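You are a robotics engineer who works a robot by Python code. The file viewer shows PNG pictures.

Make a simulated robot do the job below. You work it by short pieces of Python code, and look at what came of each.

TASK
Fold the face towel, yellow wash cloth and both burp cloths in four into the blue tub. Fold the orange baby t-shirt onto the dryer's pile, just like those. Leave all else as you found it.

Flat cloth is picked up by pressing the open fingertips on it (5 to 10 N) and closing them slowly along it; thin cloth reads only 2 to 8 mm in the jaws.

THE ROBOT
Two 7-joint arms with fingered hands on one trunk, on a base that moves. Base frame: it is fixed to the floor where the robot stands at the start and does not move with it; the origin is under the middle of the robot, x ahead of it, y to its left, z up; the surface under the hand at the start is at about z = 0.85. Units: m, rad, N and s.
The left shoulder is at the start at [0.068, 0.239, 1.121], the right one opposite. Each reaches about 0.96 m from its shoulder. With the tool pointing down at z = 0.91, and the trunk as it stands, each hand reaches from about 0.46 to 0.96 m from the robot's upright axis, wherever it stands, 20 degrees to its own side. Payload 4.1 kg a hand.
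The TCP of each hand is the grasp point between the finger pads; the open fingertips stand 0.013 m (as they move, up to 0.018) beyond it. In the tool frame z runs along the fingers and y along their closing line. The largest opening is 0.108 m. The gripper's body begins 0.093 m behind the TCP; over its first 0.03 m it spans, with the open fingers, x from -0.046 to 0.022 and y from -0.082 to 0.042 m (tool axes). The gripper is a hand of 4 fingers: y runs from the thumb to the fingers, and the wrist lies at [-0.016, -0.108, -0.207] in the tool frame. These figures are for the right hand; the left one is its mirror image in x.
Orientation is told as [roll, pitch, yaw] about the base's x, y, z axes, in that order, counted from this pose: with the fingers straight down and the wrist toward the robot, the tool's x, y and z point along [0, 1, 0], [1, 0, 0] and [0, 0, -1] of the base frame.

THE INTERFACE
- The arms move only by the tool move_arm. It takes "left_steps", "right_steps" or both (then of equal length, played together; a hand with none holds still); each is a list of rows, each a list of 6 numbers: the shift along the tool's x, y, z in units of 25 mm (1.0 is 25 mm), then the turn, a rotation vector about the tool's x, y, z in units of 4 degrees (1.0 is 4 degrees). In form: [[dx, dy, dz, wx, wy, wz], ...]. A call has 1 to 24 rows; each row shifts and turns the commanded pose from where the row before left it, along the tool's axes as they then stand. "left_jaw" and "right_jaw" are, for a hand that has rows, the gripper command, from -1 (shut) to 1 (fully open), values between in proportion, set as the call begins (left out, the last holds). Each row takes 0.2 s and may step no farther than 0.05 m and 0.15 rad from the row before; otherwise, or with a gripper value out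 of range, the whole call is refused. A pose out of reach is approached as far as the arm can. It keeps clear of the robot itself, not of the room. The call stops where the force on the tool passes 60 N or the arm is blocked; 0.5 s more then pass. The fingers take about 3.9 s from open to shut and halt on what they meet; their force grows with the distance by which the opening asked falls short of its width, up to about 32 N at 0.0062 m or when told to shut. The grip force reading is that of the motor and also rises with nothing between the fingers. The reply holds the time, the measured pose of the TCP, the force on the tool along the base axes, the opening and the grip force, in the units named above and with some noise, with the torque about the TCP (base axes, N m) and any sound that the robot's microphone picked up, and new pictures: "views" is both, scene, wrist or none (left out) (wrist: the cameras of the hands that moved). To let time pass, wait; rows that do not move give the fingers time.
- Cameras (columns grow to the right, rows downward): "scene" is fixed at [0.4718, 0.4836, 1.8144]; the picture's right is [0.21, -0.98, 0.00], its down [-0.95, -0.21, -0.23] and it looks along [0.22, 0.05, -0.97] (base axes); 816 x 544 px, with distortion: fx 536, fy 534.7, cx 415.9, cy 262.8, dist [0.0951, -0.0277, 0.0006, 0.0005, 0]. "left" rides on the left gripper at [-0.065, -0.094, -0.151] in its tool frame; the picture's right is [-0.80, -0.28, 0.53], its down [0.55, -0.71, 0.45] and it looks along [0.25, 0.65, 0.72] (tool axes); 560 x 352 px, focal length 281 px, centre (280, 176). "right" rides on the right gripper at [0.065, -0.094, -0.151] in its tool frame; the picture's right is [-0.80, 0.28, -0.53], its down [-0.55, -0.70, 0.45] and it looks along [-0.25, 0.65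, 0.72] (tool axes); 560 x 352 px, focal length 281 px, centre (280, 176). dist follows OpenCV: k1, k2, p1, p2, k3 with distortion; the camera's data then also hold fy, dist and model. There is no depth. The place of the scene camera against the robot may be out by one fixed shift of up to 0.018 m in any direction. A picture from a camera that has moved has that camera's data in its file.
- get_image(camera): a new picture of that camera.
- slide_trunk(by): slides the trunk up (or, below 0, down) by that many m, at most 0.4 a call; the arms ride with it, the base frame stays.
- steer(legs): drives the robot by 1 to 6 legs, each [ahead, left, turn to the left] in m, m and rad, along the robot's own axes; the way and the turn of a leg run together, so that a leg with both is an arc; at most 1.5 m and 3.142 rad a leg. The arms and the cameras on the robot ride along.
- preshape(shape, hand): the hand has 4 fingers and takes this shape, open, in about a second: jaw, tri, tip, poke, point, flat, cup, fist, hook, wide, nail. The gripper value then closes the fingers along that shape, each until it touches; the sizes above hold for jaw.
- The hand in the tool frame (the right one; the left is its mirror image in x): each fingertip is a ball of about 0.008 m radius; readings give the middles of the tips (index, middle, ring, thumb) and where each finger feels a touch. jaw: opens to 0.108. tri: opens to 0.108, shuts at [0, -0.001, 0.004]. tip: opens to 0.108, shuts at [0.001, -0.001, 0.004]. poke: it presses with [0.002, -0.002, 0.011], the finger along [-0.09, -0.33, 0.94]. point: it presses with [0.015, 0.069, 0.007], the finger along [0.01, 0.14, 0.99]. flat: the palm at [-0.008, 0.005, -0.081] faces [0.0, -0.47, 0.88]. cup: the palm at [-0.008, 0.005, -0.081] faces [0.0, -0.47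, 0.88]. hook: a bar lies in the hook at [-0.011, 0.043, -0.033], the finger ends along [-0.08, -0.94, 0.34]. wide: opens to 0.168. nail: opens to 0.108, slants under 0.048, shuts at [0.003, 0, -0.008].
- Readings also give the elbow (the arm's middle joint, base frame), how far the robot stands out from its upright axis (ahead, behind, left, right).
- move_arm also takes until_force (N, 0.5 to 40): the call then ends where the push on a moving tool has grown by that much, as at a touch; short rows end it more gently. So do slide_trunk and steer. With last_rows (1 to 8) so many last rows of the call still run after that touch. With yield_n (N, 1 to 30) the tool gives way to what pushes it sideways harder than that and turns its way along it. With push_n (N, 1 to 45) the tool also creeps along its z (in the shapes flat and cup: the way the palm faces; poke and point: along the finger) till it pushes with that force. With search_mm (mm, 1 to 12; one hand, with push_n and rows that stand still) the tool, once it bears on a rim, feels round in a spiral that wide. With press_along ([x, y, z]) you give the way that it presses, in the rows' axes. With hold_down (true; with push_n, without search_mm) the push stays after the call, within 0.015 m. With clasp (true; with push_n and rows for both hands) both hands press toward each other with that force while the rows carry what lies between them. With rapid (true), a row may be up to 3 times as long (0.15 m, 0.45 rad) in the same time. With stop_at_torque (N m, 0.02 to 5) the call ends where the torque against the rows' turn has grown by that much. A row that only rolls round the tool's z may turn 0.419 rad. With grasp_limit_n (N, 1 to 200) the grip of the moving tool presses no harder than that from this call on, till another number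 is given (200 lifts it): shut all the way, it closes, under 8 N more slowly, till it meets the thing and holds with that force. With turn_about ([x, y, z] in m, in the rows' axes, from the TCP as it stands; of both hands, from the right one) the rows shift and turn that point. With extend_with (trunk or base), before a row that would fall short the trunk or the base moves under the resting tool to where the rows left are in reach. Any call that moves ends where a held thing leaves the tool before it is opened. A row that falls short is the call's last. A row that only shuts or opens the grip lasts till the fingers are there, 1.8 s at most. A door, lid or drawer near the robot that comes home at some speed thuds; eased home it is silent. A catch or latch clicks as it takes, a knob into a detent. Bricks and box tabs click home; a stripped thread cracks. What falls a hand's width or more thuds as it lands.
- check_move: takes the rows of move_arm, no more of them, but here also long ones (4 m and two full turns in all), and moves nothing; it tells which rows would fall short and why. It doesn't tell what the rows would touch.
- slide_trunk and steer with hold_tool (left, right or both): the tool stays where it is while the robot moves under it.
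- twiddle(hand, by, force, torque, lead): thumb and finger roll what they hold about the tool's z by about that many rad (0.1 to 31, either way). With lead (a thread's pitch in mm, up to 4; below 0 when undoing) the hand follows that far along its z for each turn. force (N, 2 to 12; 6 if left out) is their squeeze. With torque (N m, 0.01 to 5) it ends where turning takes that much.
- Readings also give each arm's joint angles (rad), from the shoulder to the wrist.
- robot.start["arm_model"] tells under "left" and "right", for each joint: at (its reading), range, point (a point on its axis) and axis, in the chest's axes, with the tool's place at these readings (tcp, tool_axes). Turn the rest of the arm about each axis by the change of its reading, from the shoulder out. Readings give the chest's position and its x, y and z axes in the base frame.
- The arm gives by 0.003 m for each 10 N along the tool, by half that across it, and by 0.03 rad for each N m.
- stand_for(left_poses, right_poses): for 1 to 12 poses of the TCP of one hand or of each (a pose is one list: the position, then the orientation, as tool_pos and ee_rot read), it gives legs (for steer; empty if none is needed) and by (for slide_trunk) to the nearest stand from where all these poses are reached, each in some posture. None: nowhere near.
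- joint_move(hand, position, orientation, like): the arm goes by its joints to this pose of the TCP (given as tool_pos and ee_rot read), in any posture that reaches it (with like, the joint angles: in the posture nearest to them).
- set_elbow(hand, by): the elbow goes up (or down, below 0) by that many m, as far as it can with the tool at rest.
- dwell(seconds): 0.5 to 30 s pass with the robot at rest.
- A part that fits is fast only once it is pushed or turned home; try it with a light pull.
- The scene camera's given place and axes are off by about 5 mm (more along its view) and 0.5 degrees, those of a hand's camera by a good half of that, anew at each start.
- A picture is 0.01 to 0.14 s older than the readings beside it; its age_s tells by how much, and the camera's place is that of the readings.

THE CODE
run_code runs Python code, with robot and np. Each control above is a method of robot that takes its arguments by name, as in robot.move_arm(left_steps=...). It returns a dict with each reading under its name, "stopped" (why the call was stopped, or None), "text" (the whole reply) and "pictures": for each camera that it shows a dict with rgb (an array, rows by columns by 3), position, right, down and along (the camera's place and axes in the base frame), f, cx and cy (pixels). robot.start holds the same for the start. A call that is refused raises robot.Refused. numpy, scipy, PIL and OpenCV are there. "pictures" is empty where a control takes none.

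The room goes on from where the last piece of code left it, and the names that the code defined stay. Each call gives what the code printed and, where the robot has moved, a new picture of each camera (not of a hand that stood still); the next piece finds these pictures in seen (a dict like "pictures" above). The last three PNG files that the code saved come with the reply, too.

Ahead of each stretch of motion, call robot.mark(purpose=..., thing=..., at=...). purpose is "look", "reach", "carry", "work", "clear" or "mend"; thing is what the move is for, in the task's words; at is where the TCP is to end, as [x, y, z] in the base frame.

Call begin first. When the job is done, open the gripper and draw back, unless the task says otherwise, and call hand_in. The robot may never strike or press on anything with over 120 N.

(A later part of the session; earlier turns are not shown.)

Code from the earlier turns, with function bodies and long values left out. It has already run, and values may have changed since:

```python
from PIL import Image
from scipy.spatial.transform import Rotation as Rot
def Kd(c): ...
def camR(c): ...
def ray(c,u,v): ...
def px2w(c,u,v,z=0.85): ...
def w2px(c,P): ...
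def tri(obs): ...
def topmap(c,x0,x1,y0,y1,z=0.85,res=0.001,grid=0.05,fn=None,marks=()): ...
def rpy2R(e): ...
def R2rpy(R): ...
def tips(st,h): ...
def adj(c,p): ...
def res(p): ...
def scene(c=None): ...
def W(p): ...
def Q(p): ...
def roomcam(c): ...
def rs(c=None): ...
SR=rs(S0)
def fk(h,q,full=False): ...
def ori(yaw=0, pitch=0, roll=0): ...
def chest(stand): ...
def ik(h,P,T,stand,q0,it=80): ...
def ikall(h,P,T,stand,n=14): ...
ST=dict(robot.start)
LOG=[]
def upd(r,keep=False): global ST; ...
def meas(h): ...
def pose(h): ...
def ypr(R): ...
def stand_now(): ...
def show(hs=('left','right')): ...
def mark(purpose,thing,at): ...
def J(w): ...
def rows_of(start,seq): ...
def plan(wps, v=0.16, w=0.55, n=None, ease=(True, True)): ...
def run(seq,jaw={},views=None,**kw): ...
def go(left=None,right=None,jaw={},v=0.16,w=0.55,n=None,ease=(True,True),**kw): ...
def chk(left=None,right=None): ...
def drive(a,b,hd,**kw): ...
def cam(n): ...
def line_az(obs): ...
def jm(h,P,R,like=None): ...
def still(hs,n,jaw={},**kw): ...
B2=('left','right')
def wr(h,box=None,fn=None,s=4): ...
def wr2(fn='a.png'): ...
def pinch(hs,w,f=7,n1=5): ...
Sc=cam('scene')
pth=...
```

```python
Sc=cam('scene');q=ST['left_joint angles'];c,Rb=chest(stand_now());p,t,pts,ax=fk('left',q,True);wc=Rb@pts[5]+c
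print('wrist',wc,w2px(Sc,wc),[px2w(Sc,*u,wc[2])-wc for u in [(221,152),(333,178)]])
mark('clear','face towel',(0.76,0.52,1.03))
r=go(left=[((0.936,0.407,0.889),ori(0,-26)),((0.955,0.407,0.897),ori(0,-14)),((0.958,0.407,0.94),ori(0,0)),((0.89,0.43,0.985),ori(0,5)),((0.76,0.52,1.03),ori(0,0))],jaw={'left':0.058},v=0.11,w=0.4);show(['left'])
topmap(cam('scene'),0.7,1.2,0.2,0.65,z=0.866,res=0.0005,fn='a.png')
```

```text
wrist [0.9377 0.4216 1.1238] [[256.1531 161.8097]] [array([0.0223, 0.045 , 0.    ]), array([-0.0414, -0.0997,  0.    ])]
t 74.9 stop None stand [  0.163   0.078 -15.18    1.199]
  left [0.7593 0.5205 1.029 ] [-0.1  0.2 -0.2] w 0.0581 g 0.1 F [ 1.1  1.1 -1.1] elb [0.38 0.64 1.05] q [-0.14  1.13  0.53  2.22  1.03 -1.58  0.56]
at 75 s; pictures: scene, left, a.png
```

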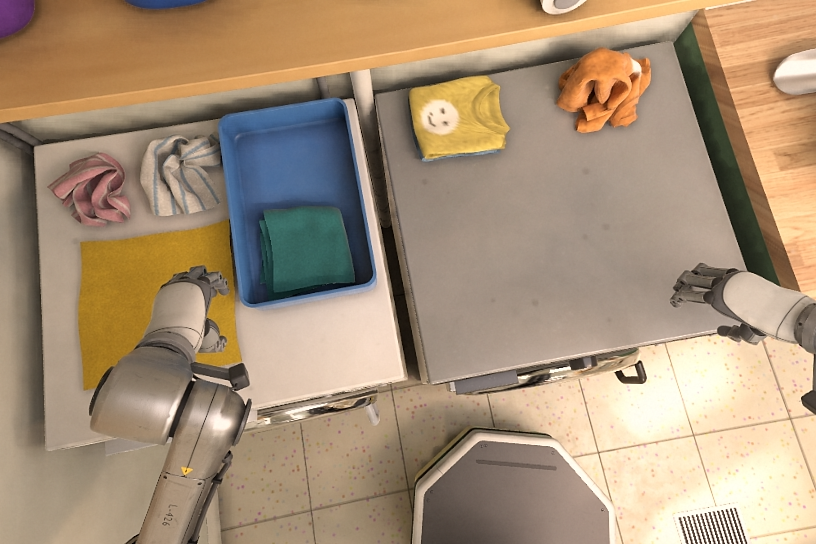

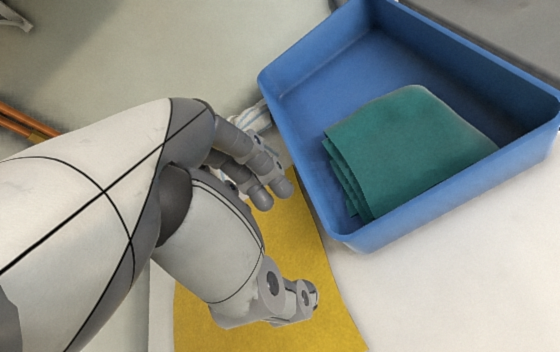

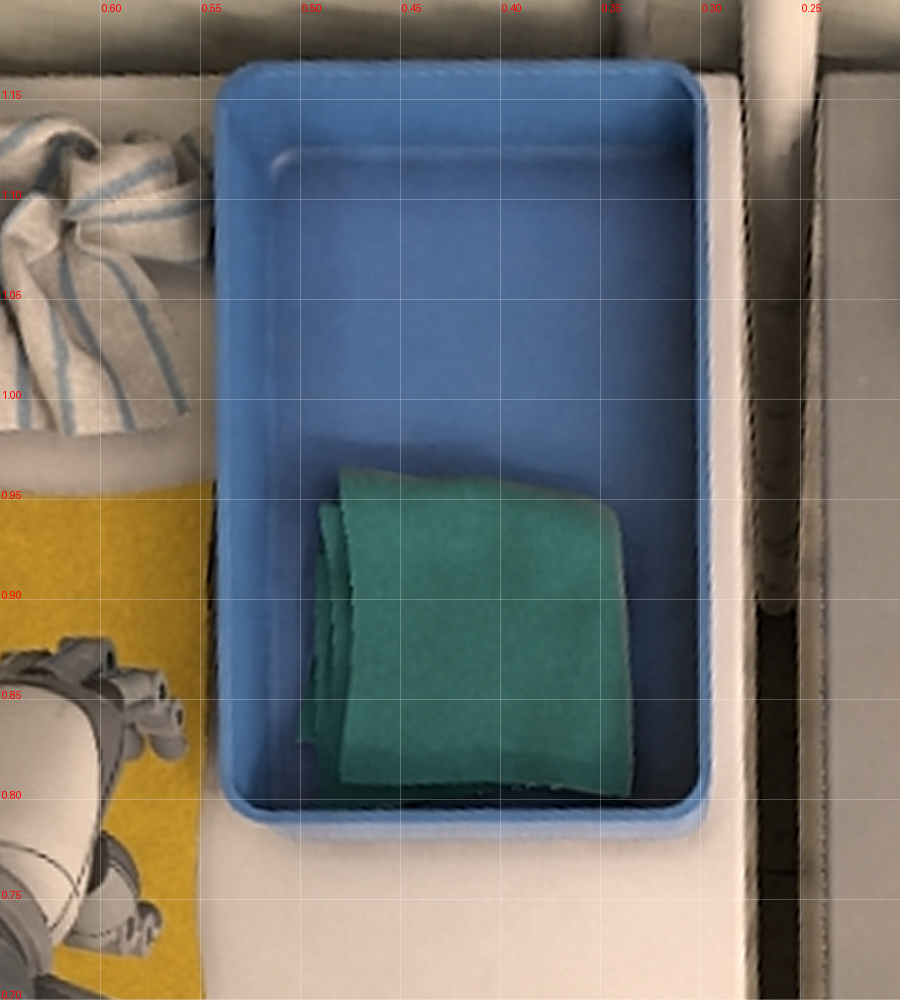

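```python
Lc=cam('left');Sc=cam('scene')
Image.fromarray(Lc['rgb']).crop((300,60,520,260)).resize((1100,1000),Image.LANCZOS).save('a.png')
def avg(n,k=6):
    cs=[cam(n) for i in range(k)];c=cs[0];c['rgb']=np.mean([x['rgb'] for x in cs],0).astype(np.uint8);return c
im=np.array(Image.fromarray(Sc['rgb']).crop((240,190,380,310)).resize((1120,960),Image.LANCZOS)).astype(float)
Image.fromarray((255*(im/255)**0.6).astype(np.uint8)).save('b.png')
print(tri([(Sc,263,210),(Lc,323,131)]),tri([(Sc,273,293),(Lc,375,219)]))
for stand in [(0.16,0.24,12,1.2),(0.16,0.2,15,1.2)]:
  for h,P,y in [('left',(0.743,0.775,0.865),0),('right',(0.743,0.583,0.865),20)]:
    o=ikall(h,P,ori(y),stand);print(h,y,[tuple(np.round(e,2).tolist()) for q,e in o][::2])
```

```text
(array([0.9566, 0.4731, 0.8881]), [0.0019314068854161348, 0.0019314068854159002]) (array([0.8028, 0.4759, 0.8855]), [0.0008885699210699063, 0.0008885699210697224])
left 0 [(0.33, 0.85, 1.22), (0.31, 0.86, 1.17), (0.3, 0.85, 1.12), (0.3, 0.84, 1.07), (0.3, 0.81, 1.02), (0.31, 0.78, 0.97), (0.32, 0.75, 0.94)]
right 20 [(0.63, 0.19, 1.11), (0.62, 0.19, 1.07), (0.6, 0.2, 1.03), (0.58, 0.21, 1.01), (0.56, 0.22, 0.99), (0.54, 0.23, 0.98), (0.51, 0.24, 0.97)]
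left 0 [(0.32, 0.81, 1.22), (0.31, 0.82, 1.17), (0.3, 0.81, 1.12), (0.29, 0.8, 1.07), (0.3, 0.77, 1.02), (0.31, 0.75, 0.99), (0.32, 0.72, 0.96)]
right 20 [(0.63, 0.19, 1.11), (0.61, 0.19, 1.07), (0.59, 0.2, 1.04), (0.57, 0.2, 1.02), (0.56, 0.21, 1.0), (0.54, 0.22, 0.99), (0.51, 0.23, 0.98)]
at 75 s; pictures: a.png, b.png
```

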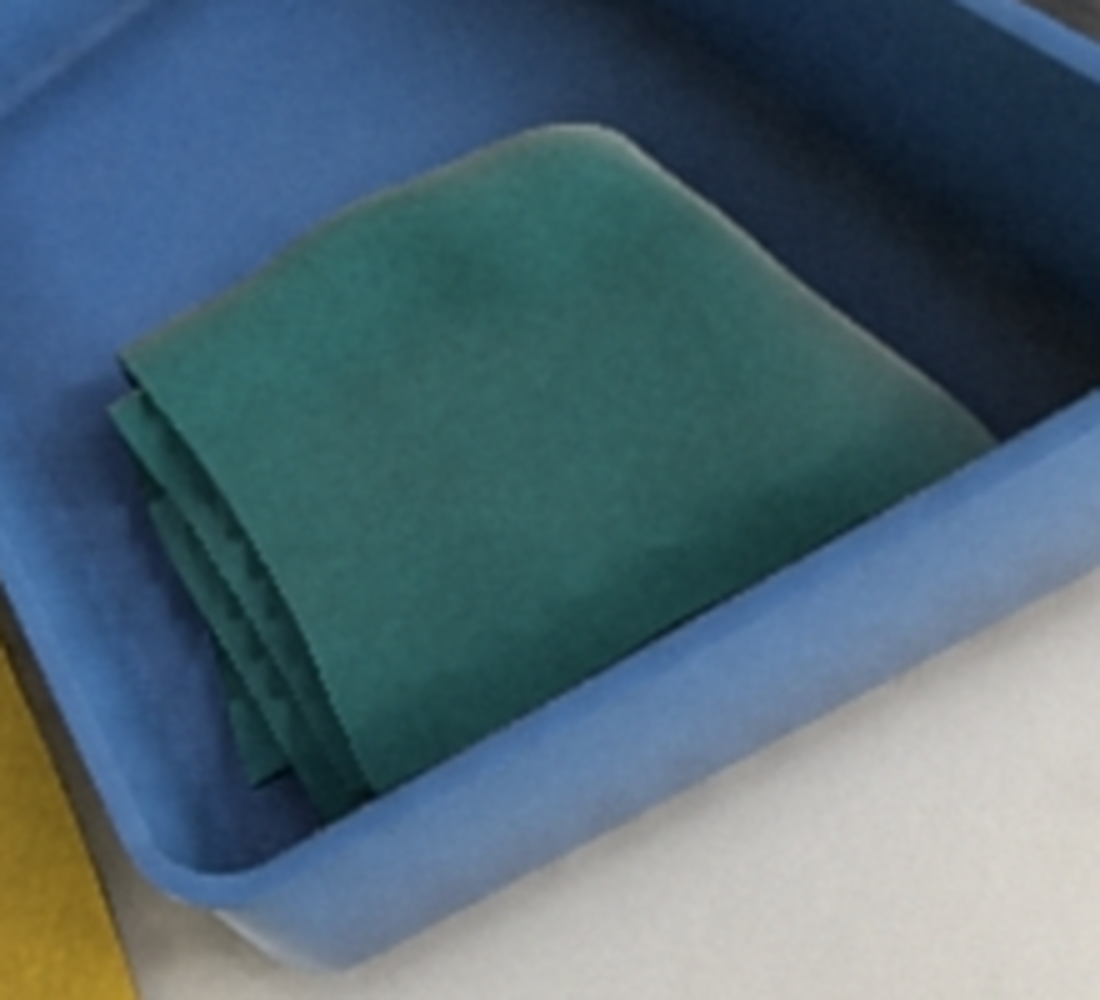

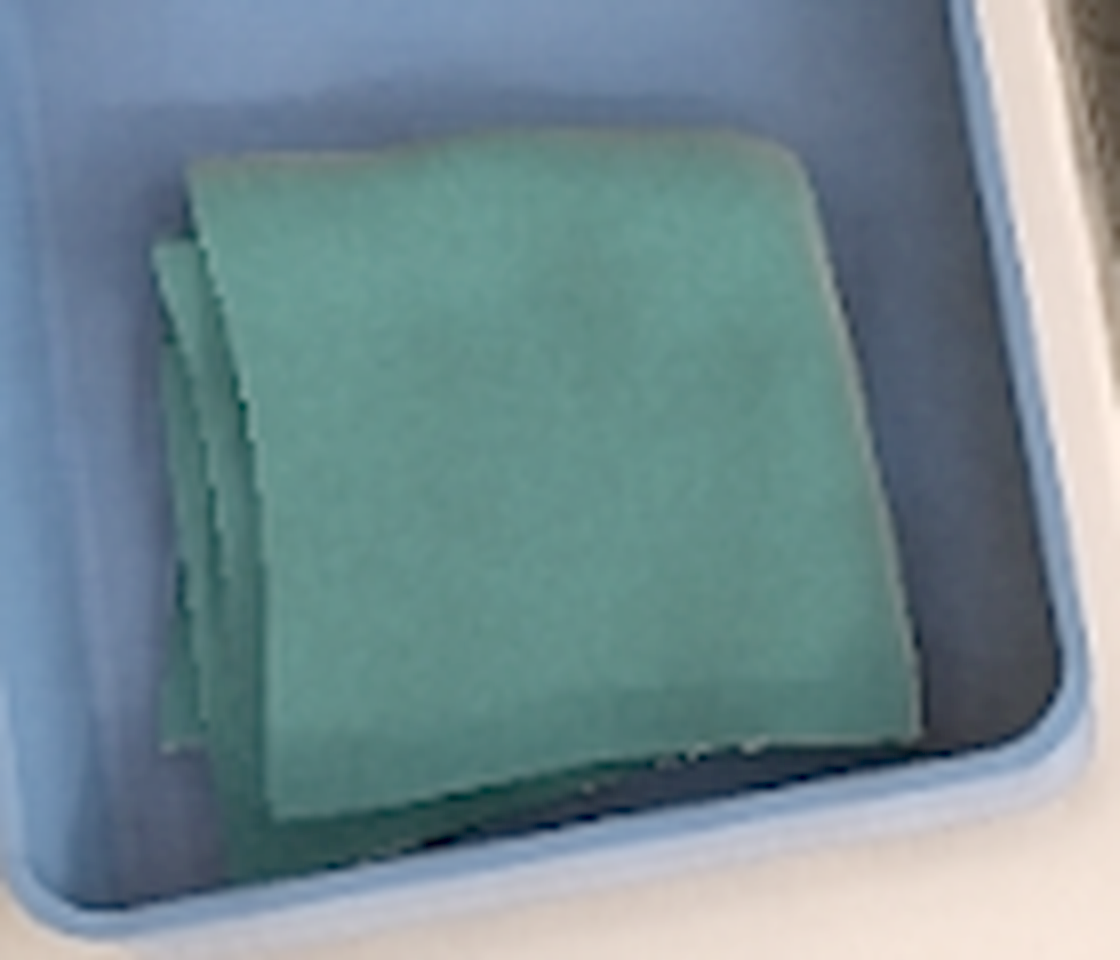

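```python
mark('reach','yellow wash cloth',(0.743,0.78,0.865))
r=drive(0.16,0.2,15,hold_tool='left');show()
topmap(SR,0.6,1.0,0.5,0.9,z=0.852,res=0.0004,fn='a.png')
```

```text
t 79.7 stop None stand [ 0.165  0.198 15.015  1.199]
  left [0.7605 0.5175 1.0293] [ 0.1 -0.1 -0.1] w 0.0581 g 0.2 F [-0.4  1.8 -0.5] elb [0.42 0.71 1.06] q [ 0.9   0.72 -0.6   2.05  0.78 -1.67  0.82]
  right [0.6935 0.2077 1.0006] [65.1 -0.2 -0.2] w 0.0566 g 0.0 F [-0.1 -0.2 -2.3] elb [ 0.61 -0.22  1.11] q [ 0.86  1.05 -0.77  2.44  1.11 -1.27  0.58]
at 80 s; pictures: scene, right, a.png
```

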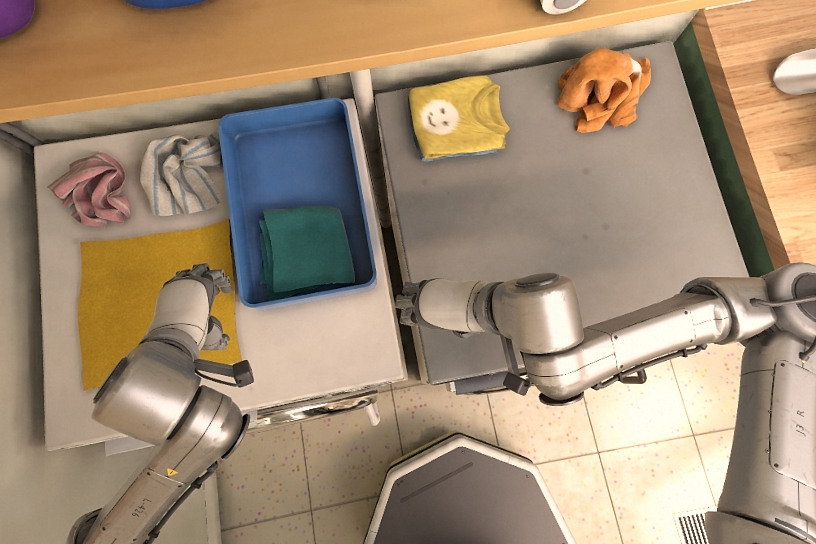

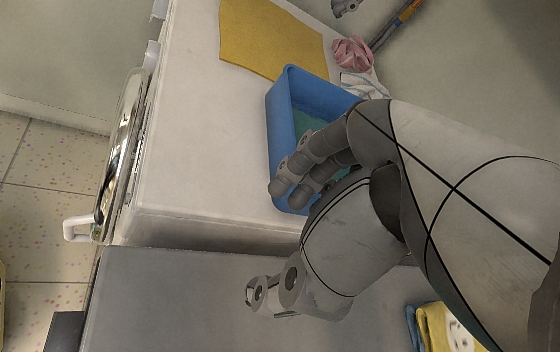

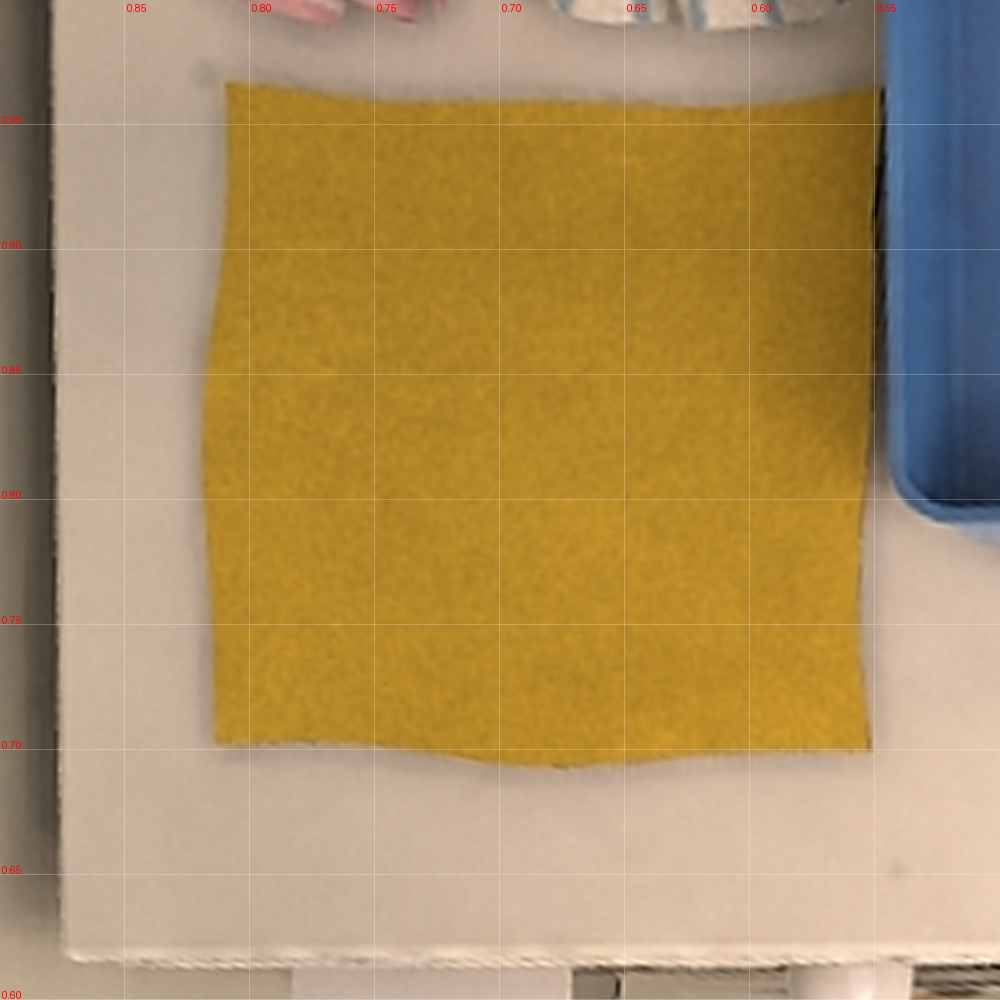

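```python
Pl=np.array([0.745,0.780,0.866]);Pr=np.array([0.741,0.584,0.866])
L=[((0.75,0.66,0.98),ori(-2)),((0.746,0.765,0.915),ori(-3)),(Pl+[0,0,0.015],ori(-3)),(Pl,ori(-3))]
Rr=[((0.70,0.40,0.985),ori(42)),((0.725,0.56,0.93),ori(22)),(Pr+[0,0,0.015],ori(18)),(Pr,ori(18))]
chk(left=L,right=Rr)
mark('reach','yellow wash cloth',Pl)
r=go(left=L,right=Rr,v=0.17);show()
```

```text
every row is in reach
left fingertips at the last pose, as now bent (base frame): [[0.42, 1.013, 0.862], [0.416, 1.03, 0.862], [0.41, 1.048, 0.866], [0.348, 1.0, 0.863]]
right fingertips at the last pose, as now bent (base frame): [[0.478, 0.856, 0.863], [0.491, 0.842, 0.862], [0.503, 0.829, 0.866], [0.431, 0.798, 0.863]]
t 83.5 stop None stand [ 0.165  0.198 15.015  1.199]
  left [0.745  0.7811 0.8661] [-3.2 -0.   0.2] w 0.0581 g 0.0 F [0.8 0.8 2.7] elb [0.3  0.77 1.02] q [ 0.56  0.93 -0.43  1.61  0.97 -1.12  0.15]
  right [0.7405 0.5844 0.8666] [18.   0.1 -0.1] w 0.0566 g 0.0 F [-0.8  1.1  0.7] elb [0.61 0.19 1.07] q [ 1.26 -0.01 -1.32  1.24  0.55 -1.41  1.5 ]
at 84 s; pictures: scene, right, left
```

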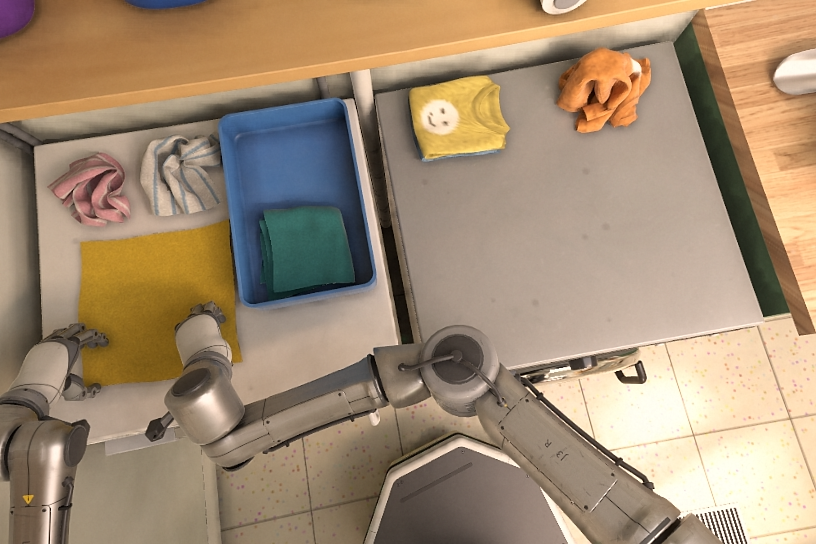

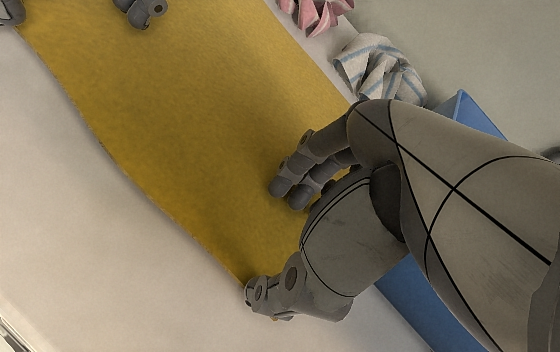

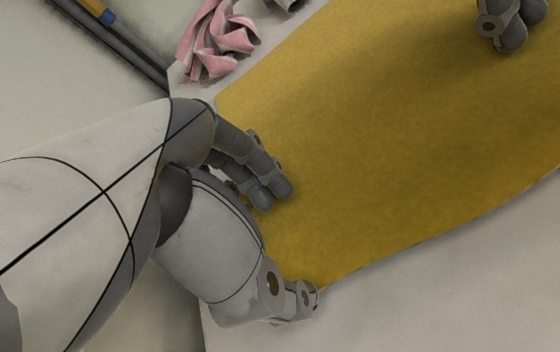

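```python
pinch(B2,0.058);wr2()
```

```text
t 84.8 stop None stand [ 0.165  0.198 15.015  1.199]
  left [0.7451 0.781  0.8647] [-3.2  0.2  0.3] w 0.0585 g 0.1 F [0.1 1.1 7.4] elb [0.3  0.77 1.02] q [ 0.56  0.92 -0.43  1.6   0.96 -1.11  0.15]
  right [0.7407 0.5844 0.8649] [18.   0.5 -0.1] w 0.0577 g 0.0 F [-0.5 -0.8  7.5] elb [0.61 0.19 1.07] q [ 1.26 -0.02 -1.32  1.23  0.54 -1.4   1.5 ]
t 89.9 stop None stand [ 0.165  0.198 15.015  1.199]
  left [0.7446 0.7807 0.8672] [-3.1 -0.1  0.2] w 0.0 g 31.6 F [-0.6  1.   7. ] elb [0.3  0.77 1.02] q [ 0.57  0.92 -0.43  1.6   0.97 -1.12  0.15]
  right [0.7408 0.5844 0.8665] [18.   0.2 -0. ] w 0.0 g 32.4 F [0.3 0.7 6.5] elb [0.61 0.19 1.07] q [ 1.26 -0.02 -1.32  1.23  0.55 -1.41  1.49]
[[[-0.0093, 0.0022, 0.0047], [0.0098, 0.0043, 0.0036], [0.0282, -0.0003, 0.0012], [-0.0003, -0.0128, 0.0044]], [[0.01, 0.0046, 0.0053], [-0.0059, 0.0073, 0.005], [-0.027, 0.0007, 0.001], [0.0008, -0.0111, 0.0033]]]
at 90 s; pictures: scene, right, left, a.png
```

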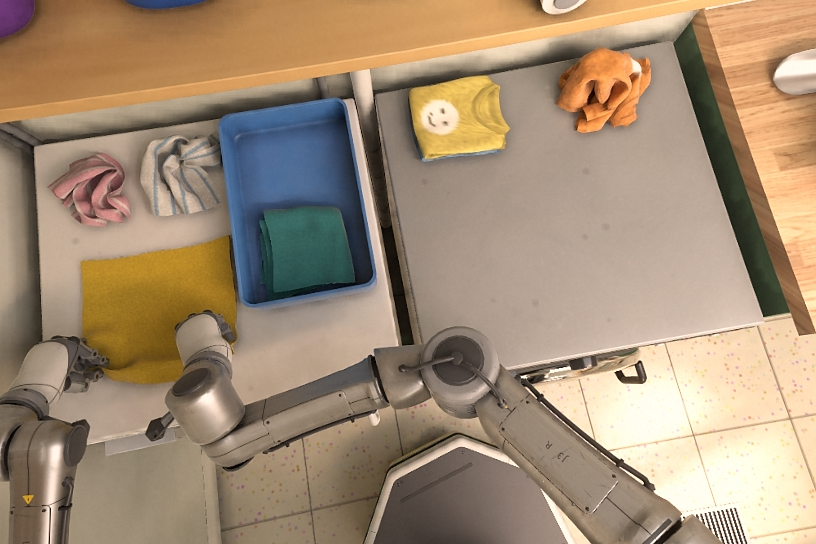

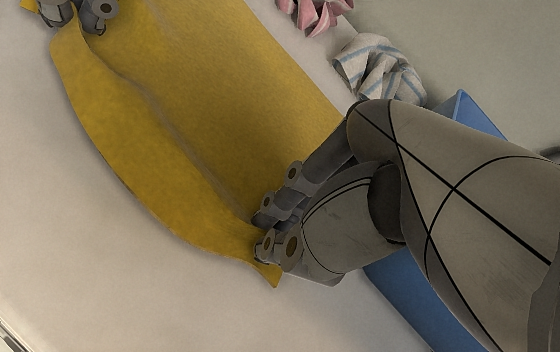

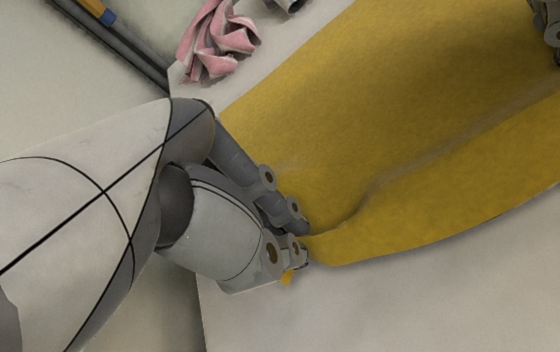

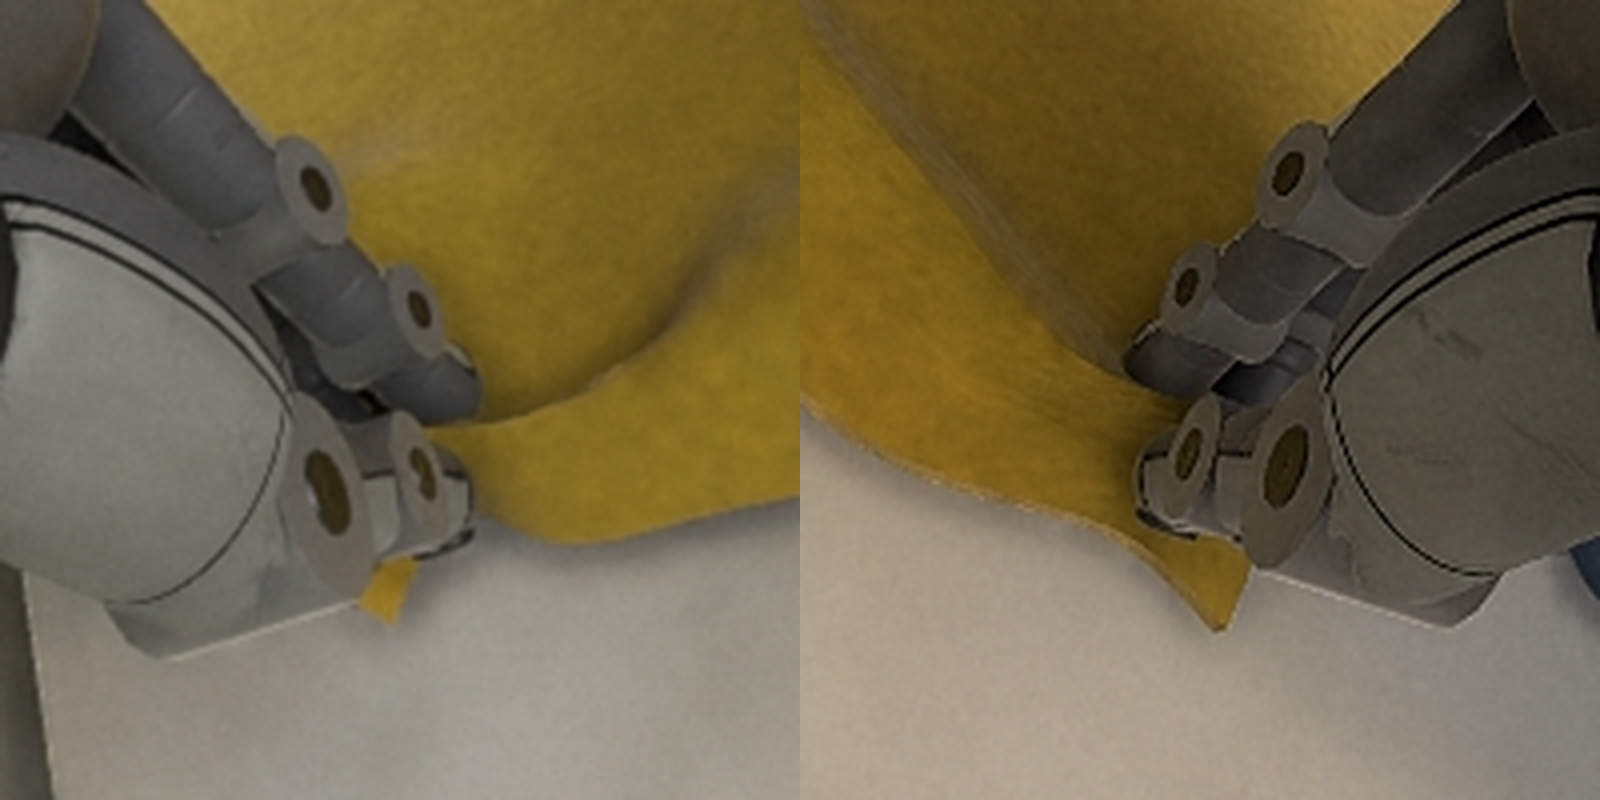

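```python
def pair(c,yaw=0,pitch=0,s=0.196,toe=(-3,18),da=0.0):
    G=Rot.from_euler('ZY',[yaw,-pitch],degrees=True).as_matrix();c=np.array(c,float)
    return (c+G@[da/2,s/2,0],G@ori(toe[0])),(c-G@[da/2,s/2,0],G@ori(toe[1]))
def gop(l,**kw): return go(left=[p[0] for p in l],right=[p[1] for p in l],**kw)
def chkp(l): chk(left=[p[0] for p in l],right=[p[1] for p in l])
Sc=cam('scene');print([px2w(Sc,*p,0.853)[:2] for p in [(81.5,262),(229,236)]])
l=[pair((0.742,0.681,0.92),-1),pair((0.738,0.67,1.01),0),pair((0.705,0.61,1.085),8,toe=(-6,15)),pair((0.685,0.43,1.09),24,toe=(-10,12))]
chkp(l)
mark('carry','yellow wash cloth',(0.79,0.15,0.935))
r=gop(l,v=0.14,ease=(True,True));show()
```

```text
[array([0.9282, 0.8082]), array([0.9313, 0.55  ])]
every row is in reach
left fingertips at the last pose, as now bent (base frame): [[0.4, 0.724, 1.086], [0.39, 0.74, 1.086], [0.376, 0.752, 1.089], [0.383, 0.722, 1.086]]
right fingertips at the last pose, as now bent (base frame): [[0.531, 0.604, 1.086], [0.545, 0.598, 1.086], [0.56, 0.582, 1.09], [0.53, 0.586, 1.087]]
  off left [ 0.0934  0.2493 -0.0887]
  off right [ 0.0143  0.2324 -0.0849]
STOPPED stopped in row 8 (left hand): the arm was blocked (forearm on something outside); the commanded pose is now the measured one
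t 91.8 stop stopped in row 8 (left hand): the arm was blocked (forearm on something outside); the commanded pose is now the measured one stand [ 0.165  0.198 14.901  1.198]
  left [0.7386 0.7689 1.0013] [-2.9  0.2 -0.3] w 0.0 g 31.9 F [ 0.9 -0.5  0. ] elb [0.31 0.8  1.08] q [ 0.7   1.04 -0.35  1.75  1.1  -1.34  0.26]
  right [0.7391 0.5728 1.0051] [17.9 -0.2  0.1] w 0.0 g 32.1 F [-0.3 -0.8  0.5] elb [0.64 0.19 1.14] q [ 1.41  0.06 -1.12  1.42  0.67 -1.65  1.44]
at 92 s; pictures: scene, right, left
```

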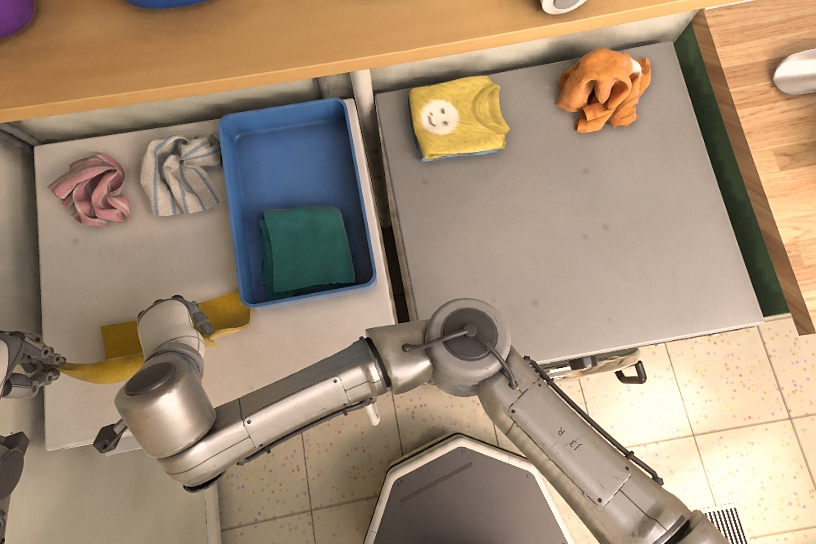

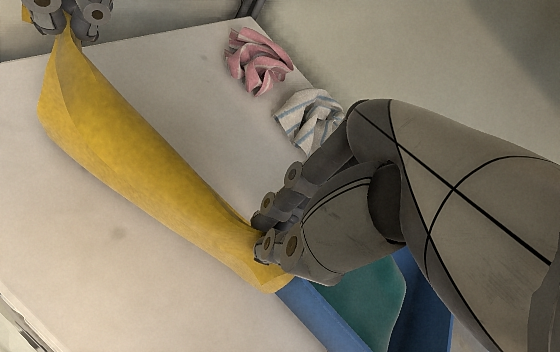

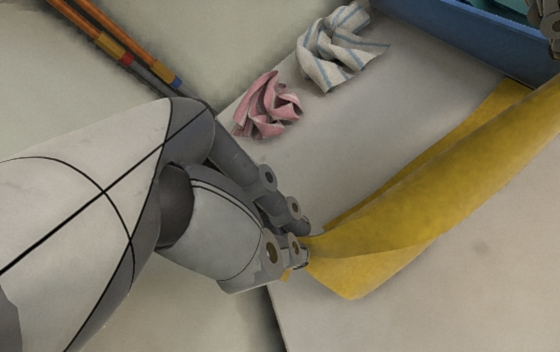

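```python
print(LOG[-1][-900:])
mark('mend','yellow wash cloth',(0.70,0.69,1.0))
r=drive(0.125,0.118,15);show()
mark('carry','yellow wash cloth',(0.79,0.15,0.935))
l=[pair((0.685,0.55,1.06),6,toe=(-6,15)),pair((0.675,0.46,1.09),16,toe=(-8,13)),pair((0.665,0.36,1.09),24,toe=(-10,12))]
chkp(l)
r=gop(l,v=0.13);show()
```

```text
5]
right_wrist_torque: [0.13, 0.06, 0.3]
right_width: 0.0
right_grip_force: 32.1
right_shape: jaw
right_fingertips: [[0.01, 0.0046, 0.0053], [-0.0057, 0.0065, 0.006], [-0.027, 0.0007, 0.001], [0.001, -0.0109, 0.0041]]
right_joint angles: [1.407, 0.061, -1.124, 1.415, 0.67, -1.646, 1.436]
right_elbow: [0.514, 0.418, 1.137]
left joints allow a turn about the tool's z of: [1.745, -0.698]
right joints allow a turn about the tool's z of: [0.698, -1.92]
the left forearm leant on something, up to 23 N
trunk travel left (down, up): [-0.706, 0.234]
robot x, y, heading: [0.0751, 0.2463, 0.658]
stands out: [0.76, 0.29, 0.62, 0.31]
chest position: [0.0753, 0.2542, 1.1985]
chest axes: [[0.7918, 0.6108, -0.0056], [-0.6108, 0.7918, -0.0026], [0.0028, 0.0055, 1.0]]
stops so far: 1
stopped in row 8 (left hand): the arm was blocked (forearm on something outside); the commanded pose is now the measured one
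t 93.8 stop None stand [ 0.12   0.12  14.958  1.199]
  left [0.6965 0.6908 1.0012] [-2.8  0.3 -0.2] w 0.0 g 32.4 F [ 0.1  0.1 -0.9] elb [0.27 0.71 1.08] q [ 0.7   1.04 -0.35  1.75  1.1  -1.33  0.26]
  right [0.6974 0.4942 1.0039] [18.  -0.2  0.2] w 0.0 g 31.6 F [-1.9 -1.2 -0.1] elb [0.59 0.11 1.14] q [ 1.4   0.06 -1.13  1.41  0.67 -1.64  1.44]
every row is in reach
left fingertips at the last pose, as now bent (base frame): [[0.409, 0.65, 1.086], [0.4, 0.663, 1.086], [0.385, 0.678, 1.089], [0.392, 0.648, 1.086]]
right fingertips at the last pose, as now bent (base frame): [[0.539, 0.531, 1.086], [0.553, 0.524, 1.085], [0.568, 0.508, 1.09], [0.538, 0.513, 1.087]]
t 96.9 stop None stand [ 0.12   0.12  14.958  1.198]
  left [0.6253 0.4492 1.0901] [13.9 -0.   0.2] w 0.0 g 31.7 F [ 0.8  0.8 -0.3] elb [0.34 0.7  1.16] q [ 1.06  1.03 -0.72  2.39  1.01 -1.78  1.33]
  right [0.7043 0.2699 1.0906] [36.  -0.1 -0.2] w 0.0 g 32.3 F [-0.7  0.6 -1.7] elb [ 0.65 -0.13  1.18] q [ 1.31  0.7  -0.96  2.14  0.98 -1.62  1.2 ]
at 97 s; pictures: scene, right, left
```

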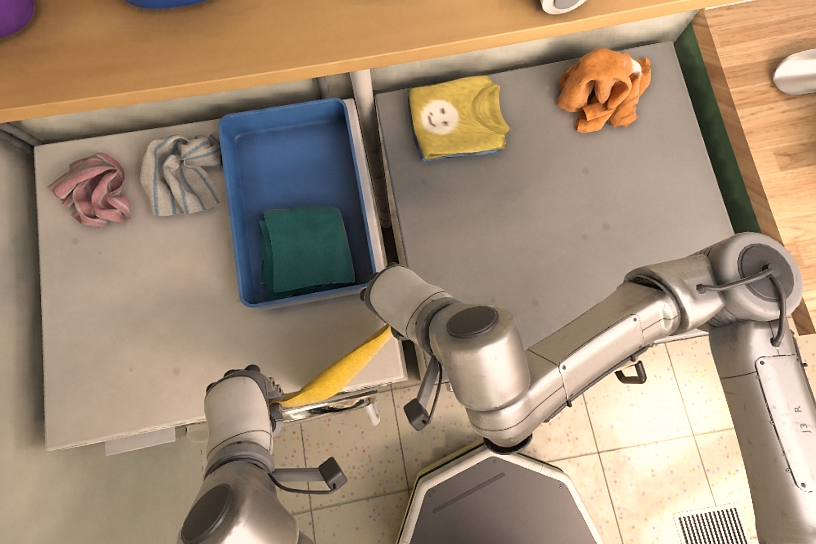

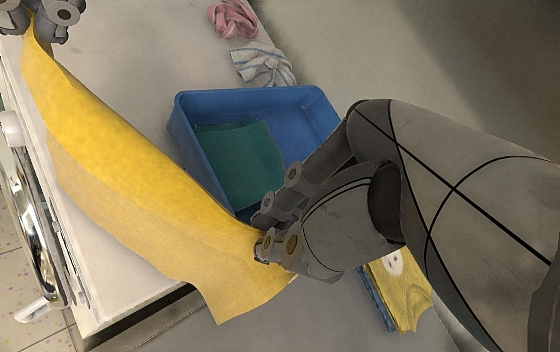

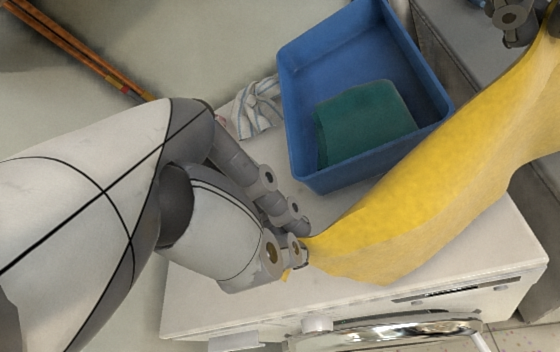

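```python
r=drive(0.165,0.1,-12);show()
T=(-10,12);b0=0.05
l=[pair((0.88,b0,1.09),0,10,toe=T),pair((0.95,b0,1.072),0,15,toe=T),pair((0.925,b0,1.045),0,15,toe=T),pair((0.86,b0,1.0),0,10,toe=T),pair((0.80,b0,0.957),0,3,toe=T),pair((0.775,b0,0.935),0,0,toe=T)]
chkp(l)
mark('work','yellow wash cloth',l[-1][0][0])
r=gop(l,v=0.12);show()
topmap(cam('scene'),0.6,1.2,-0.3,0.3,z=0.853,res=0.0006,fn='b.png')
```

```text
t 101.7 stop None stand [  0.17    0.097 -12.143   1.198]
  left [0.7645 0.165  1.0903] [-13.1  -0.1   0.2] w 0.0 g 31.7 F [ 1.5 -0.6 -0.6] elb [0.63 0.52 1.16] q [ 1.06  1.03 -0.72  2.39  1.01 -1.78  1.34]
  right [ 0.7542 -0.0303  1.0908] [ 9.1 -0.1 -0.2] w 0.0 g 31.2 F [-0.1  0.3 -2.9] elb [ 0.53 -0.36  1.18] q [ 1.31  0.7  -0.96  2.14  0.98 -1.62  1.2 ]
every row is in reach
left fingertips at the last pose, as now bent (base frame): [[0.661, 0.428, 0.931], [0.658, 0.445, 0.931], [0.651, 0.464, 0.934], [0.645, 0.434, 0.931]]
right fingertips at the last pose, as now bent (base frame): [[0.731, 0.268, 0.93], [0.742, 0.255, 0.929], [0.749, 0.235, 0.934], [0.723, 0.251, 0.931]]
t 106.2 stop None stand [  0.17    0.097 -12.143   1.199]
  left [0.7745 0.1478 0.9355] [-9.7  0.1  0. ] w 0.0 g 31.8 F [1.4 0.5 1. ] elb [0.6  0.51 1.06] q [ 0.81  0.9  -0.95  2.29  0.56 -1.64  1.37]
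  right [ 0.7748 -0.0483  0.9348] [11.8 -0.   0.2] w 0.0 g 31.9 F [ 0.1  1.5 -0.5] elb [ 0.49 -0.37  1.08] q [ 1.04  0.67 -1.1   2.03  0.68 -1.38  1.08]
at 106 s; pictures: scene, right, left, b.png
```

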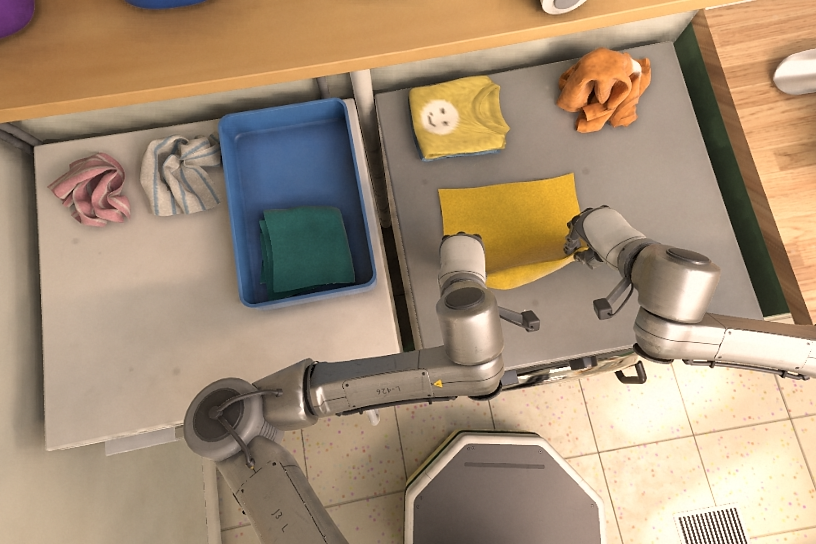

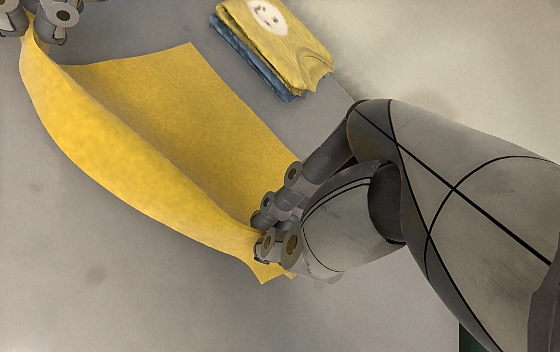

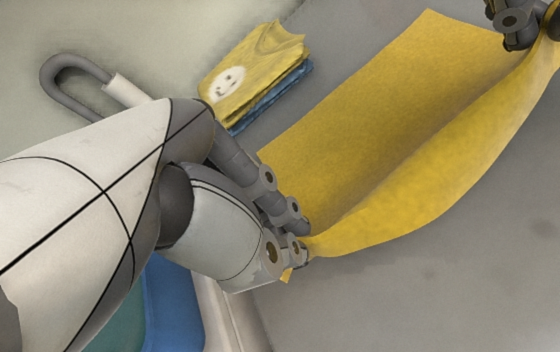

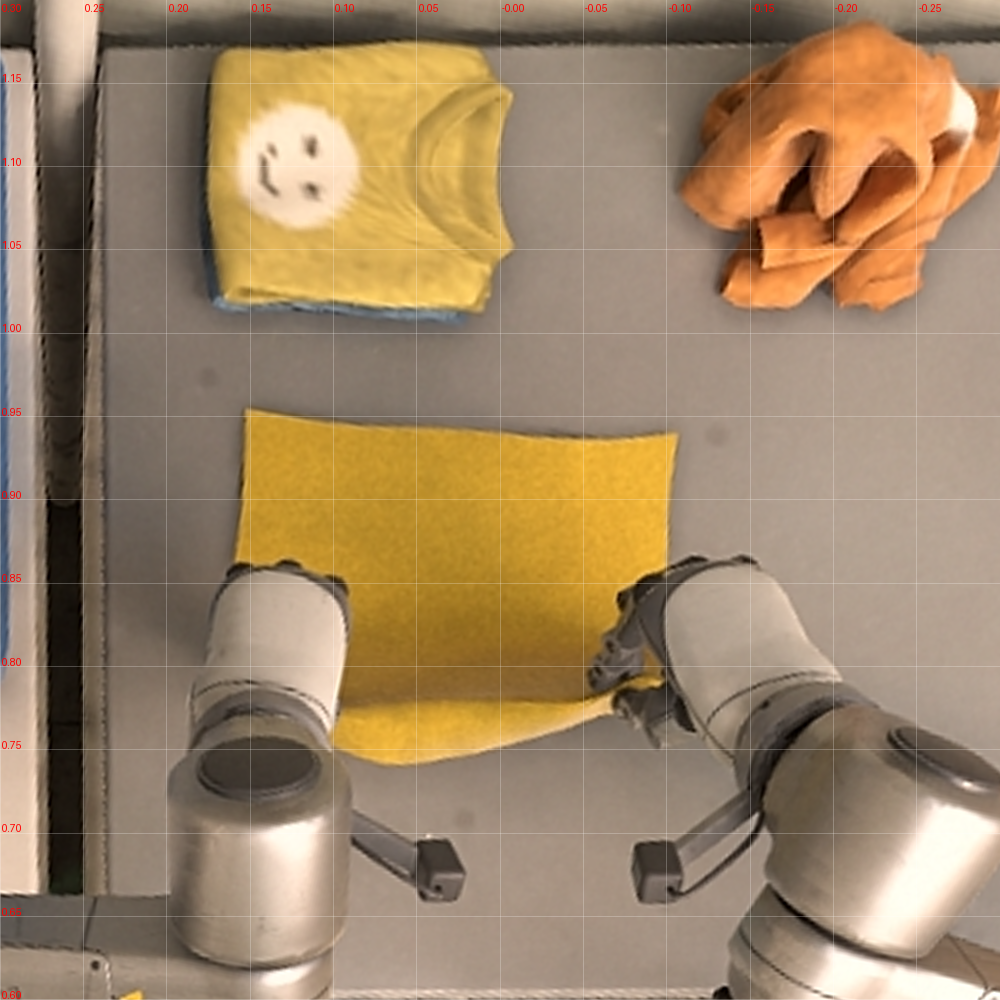

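```python
yw=-3.3
l=[pair((0.795,0.036,0.935),-2,-8,toe=T),pair((0.845,0.029,0.918),yw,-22,toe=T),pair((0.871,0.027,0.891),yw,-30,toe=T)]
chkp(l)
mark('work','yellow wash cloth',l[-1][0][0])
r=gop(l,v=0.08,w=0.4);show();wr2()
topmap(cam('scene'),0.6,1.2,-0.3,0.3,z=0.858,res=0.0006,fn='b.png')
```

```text
every row is in reach
left fingertips at the last pose, as now bent (base frame): [[0.762, 0.445, 0.886], [0.759, 0.462, 0.884], [0.754, 0.482, 0.887], [0.748, 0.452, 0.892]]
right fingertips at the last pose, as now bent (base frame): [[0.821, 0.281, 0.886], [0.83, 0.268, 0.882], [0.839, 0.248, 0.887], [0.815, 0.266, 0.893]]
t 108.5 stop None stand [  0.17    0.097 -12.143   1.198]
  left [0.8769 0.1241 0.8909] [-15.1 -29.5  -5.8] w 0.0 g 31.4 F [ 1.4  1.3 -1.7] elb [0.66 0.41 1.09] q [ 1.05  0.7  -0.91  1.51  1.18 -1.55  0.9 ]
  right [ 0.8656 -0.0705  0.891 ] [ 10.7 -29.1   6.5] w 0.0 g 32.2 F [-1.7 -0.  -0.3] elb [ 0.56 -0.26  1.12] q [ 1.28  0.39 -1.08  1.15  1.28 -1.44  0.61]
at 109 s; pictures: scene, right, left, a.png, b.png
```

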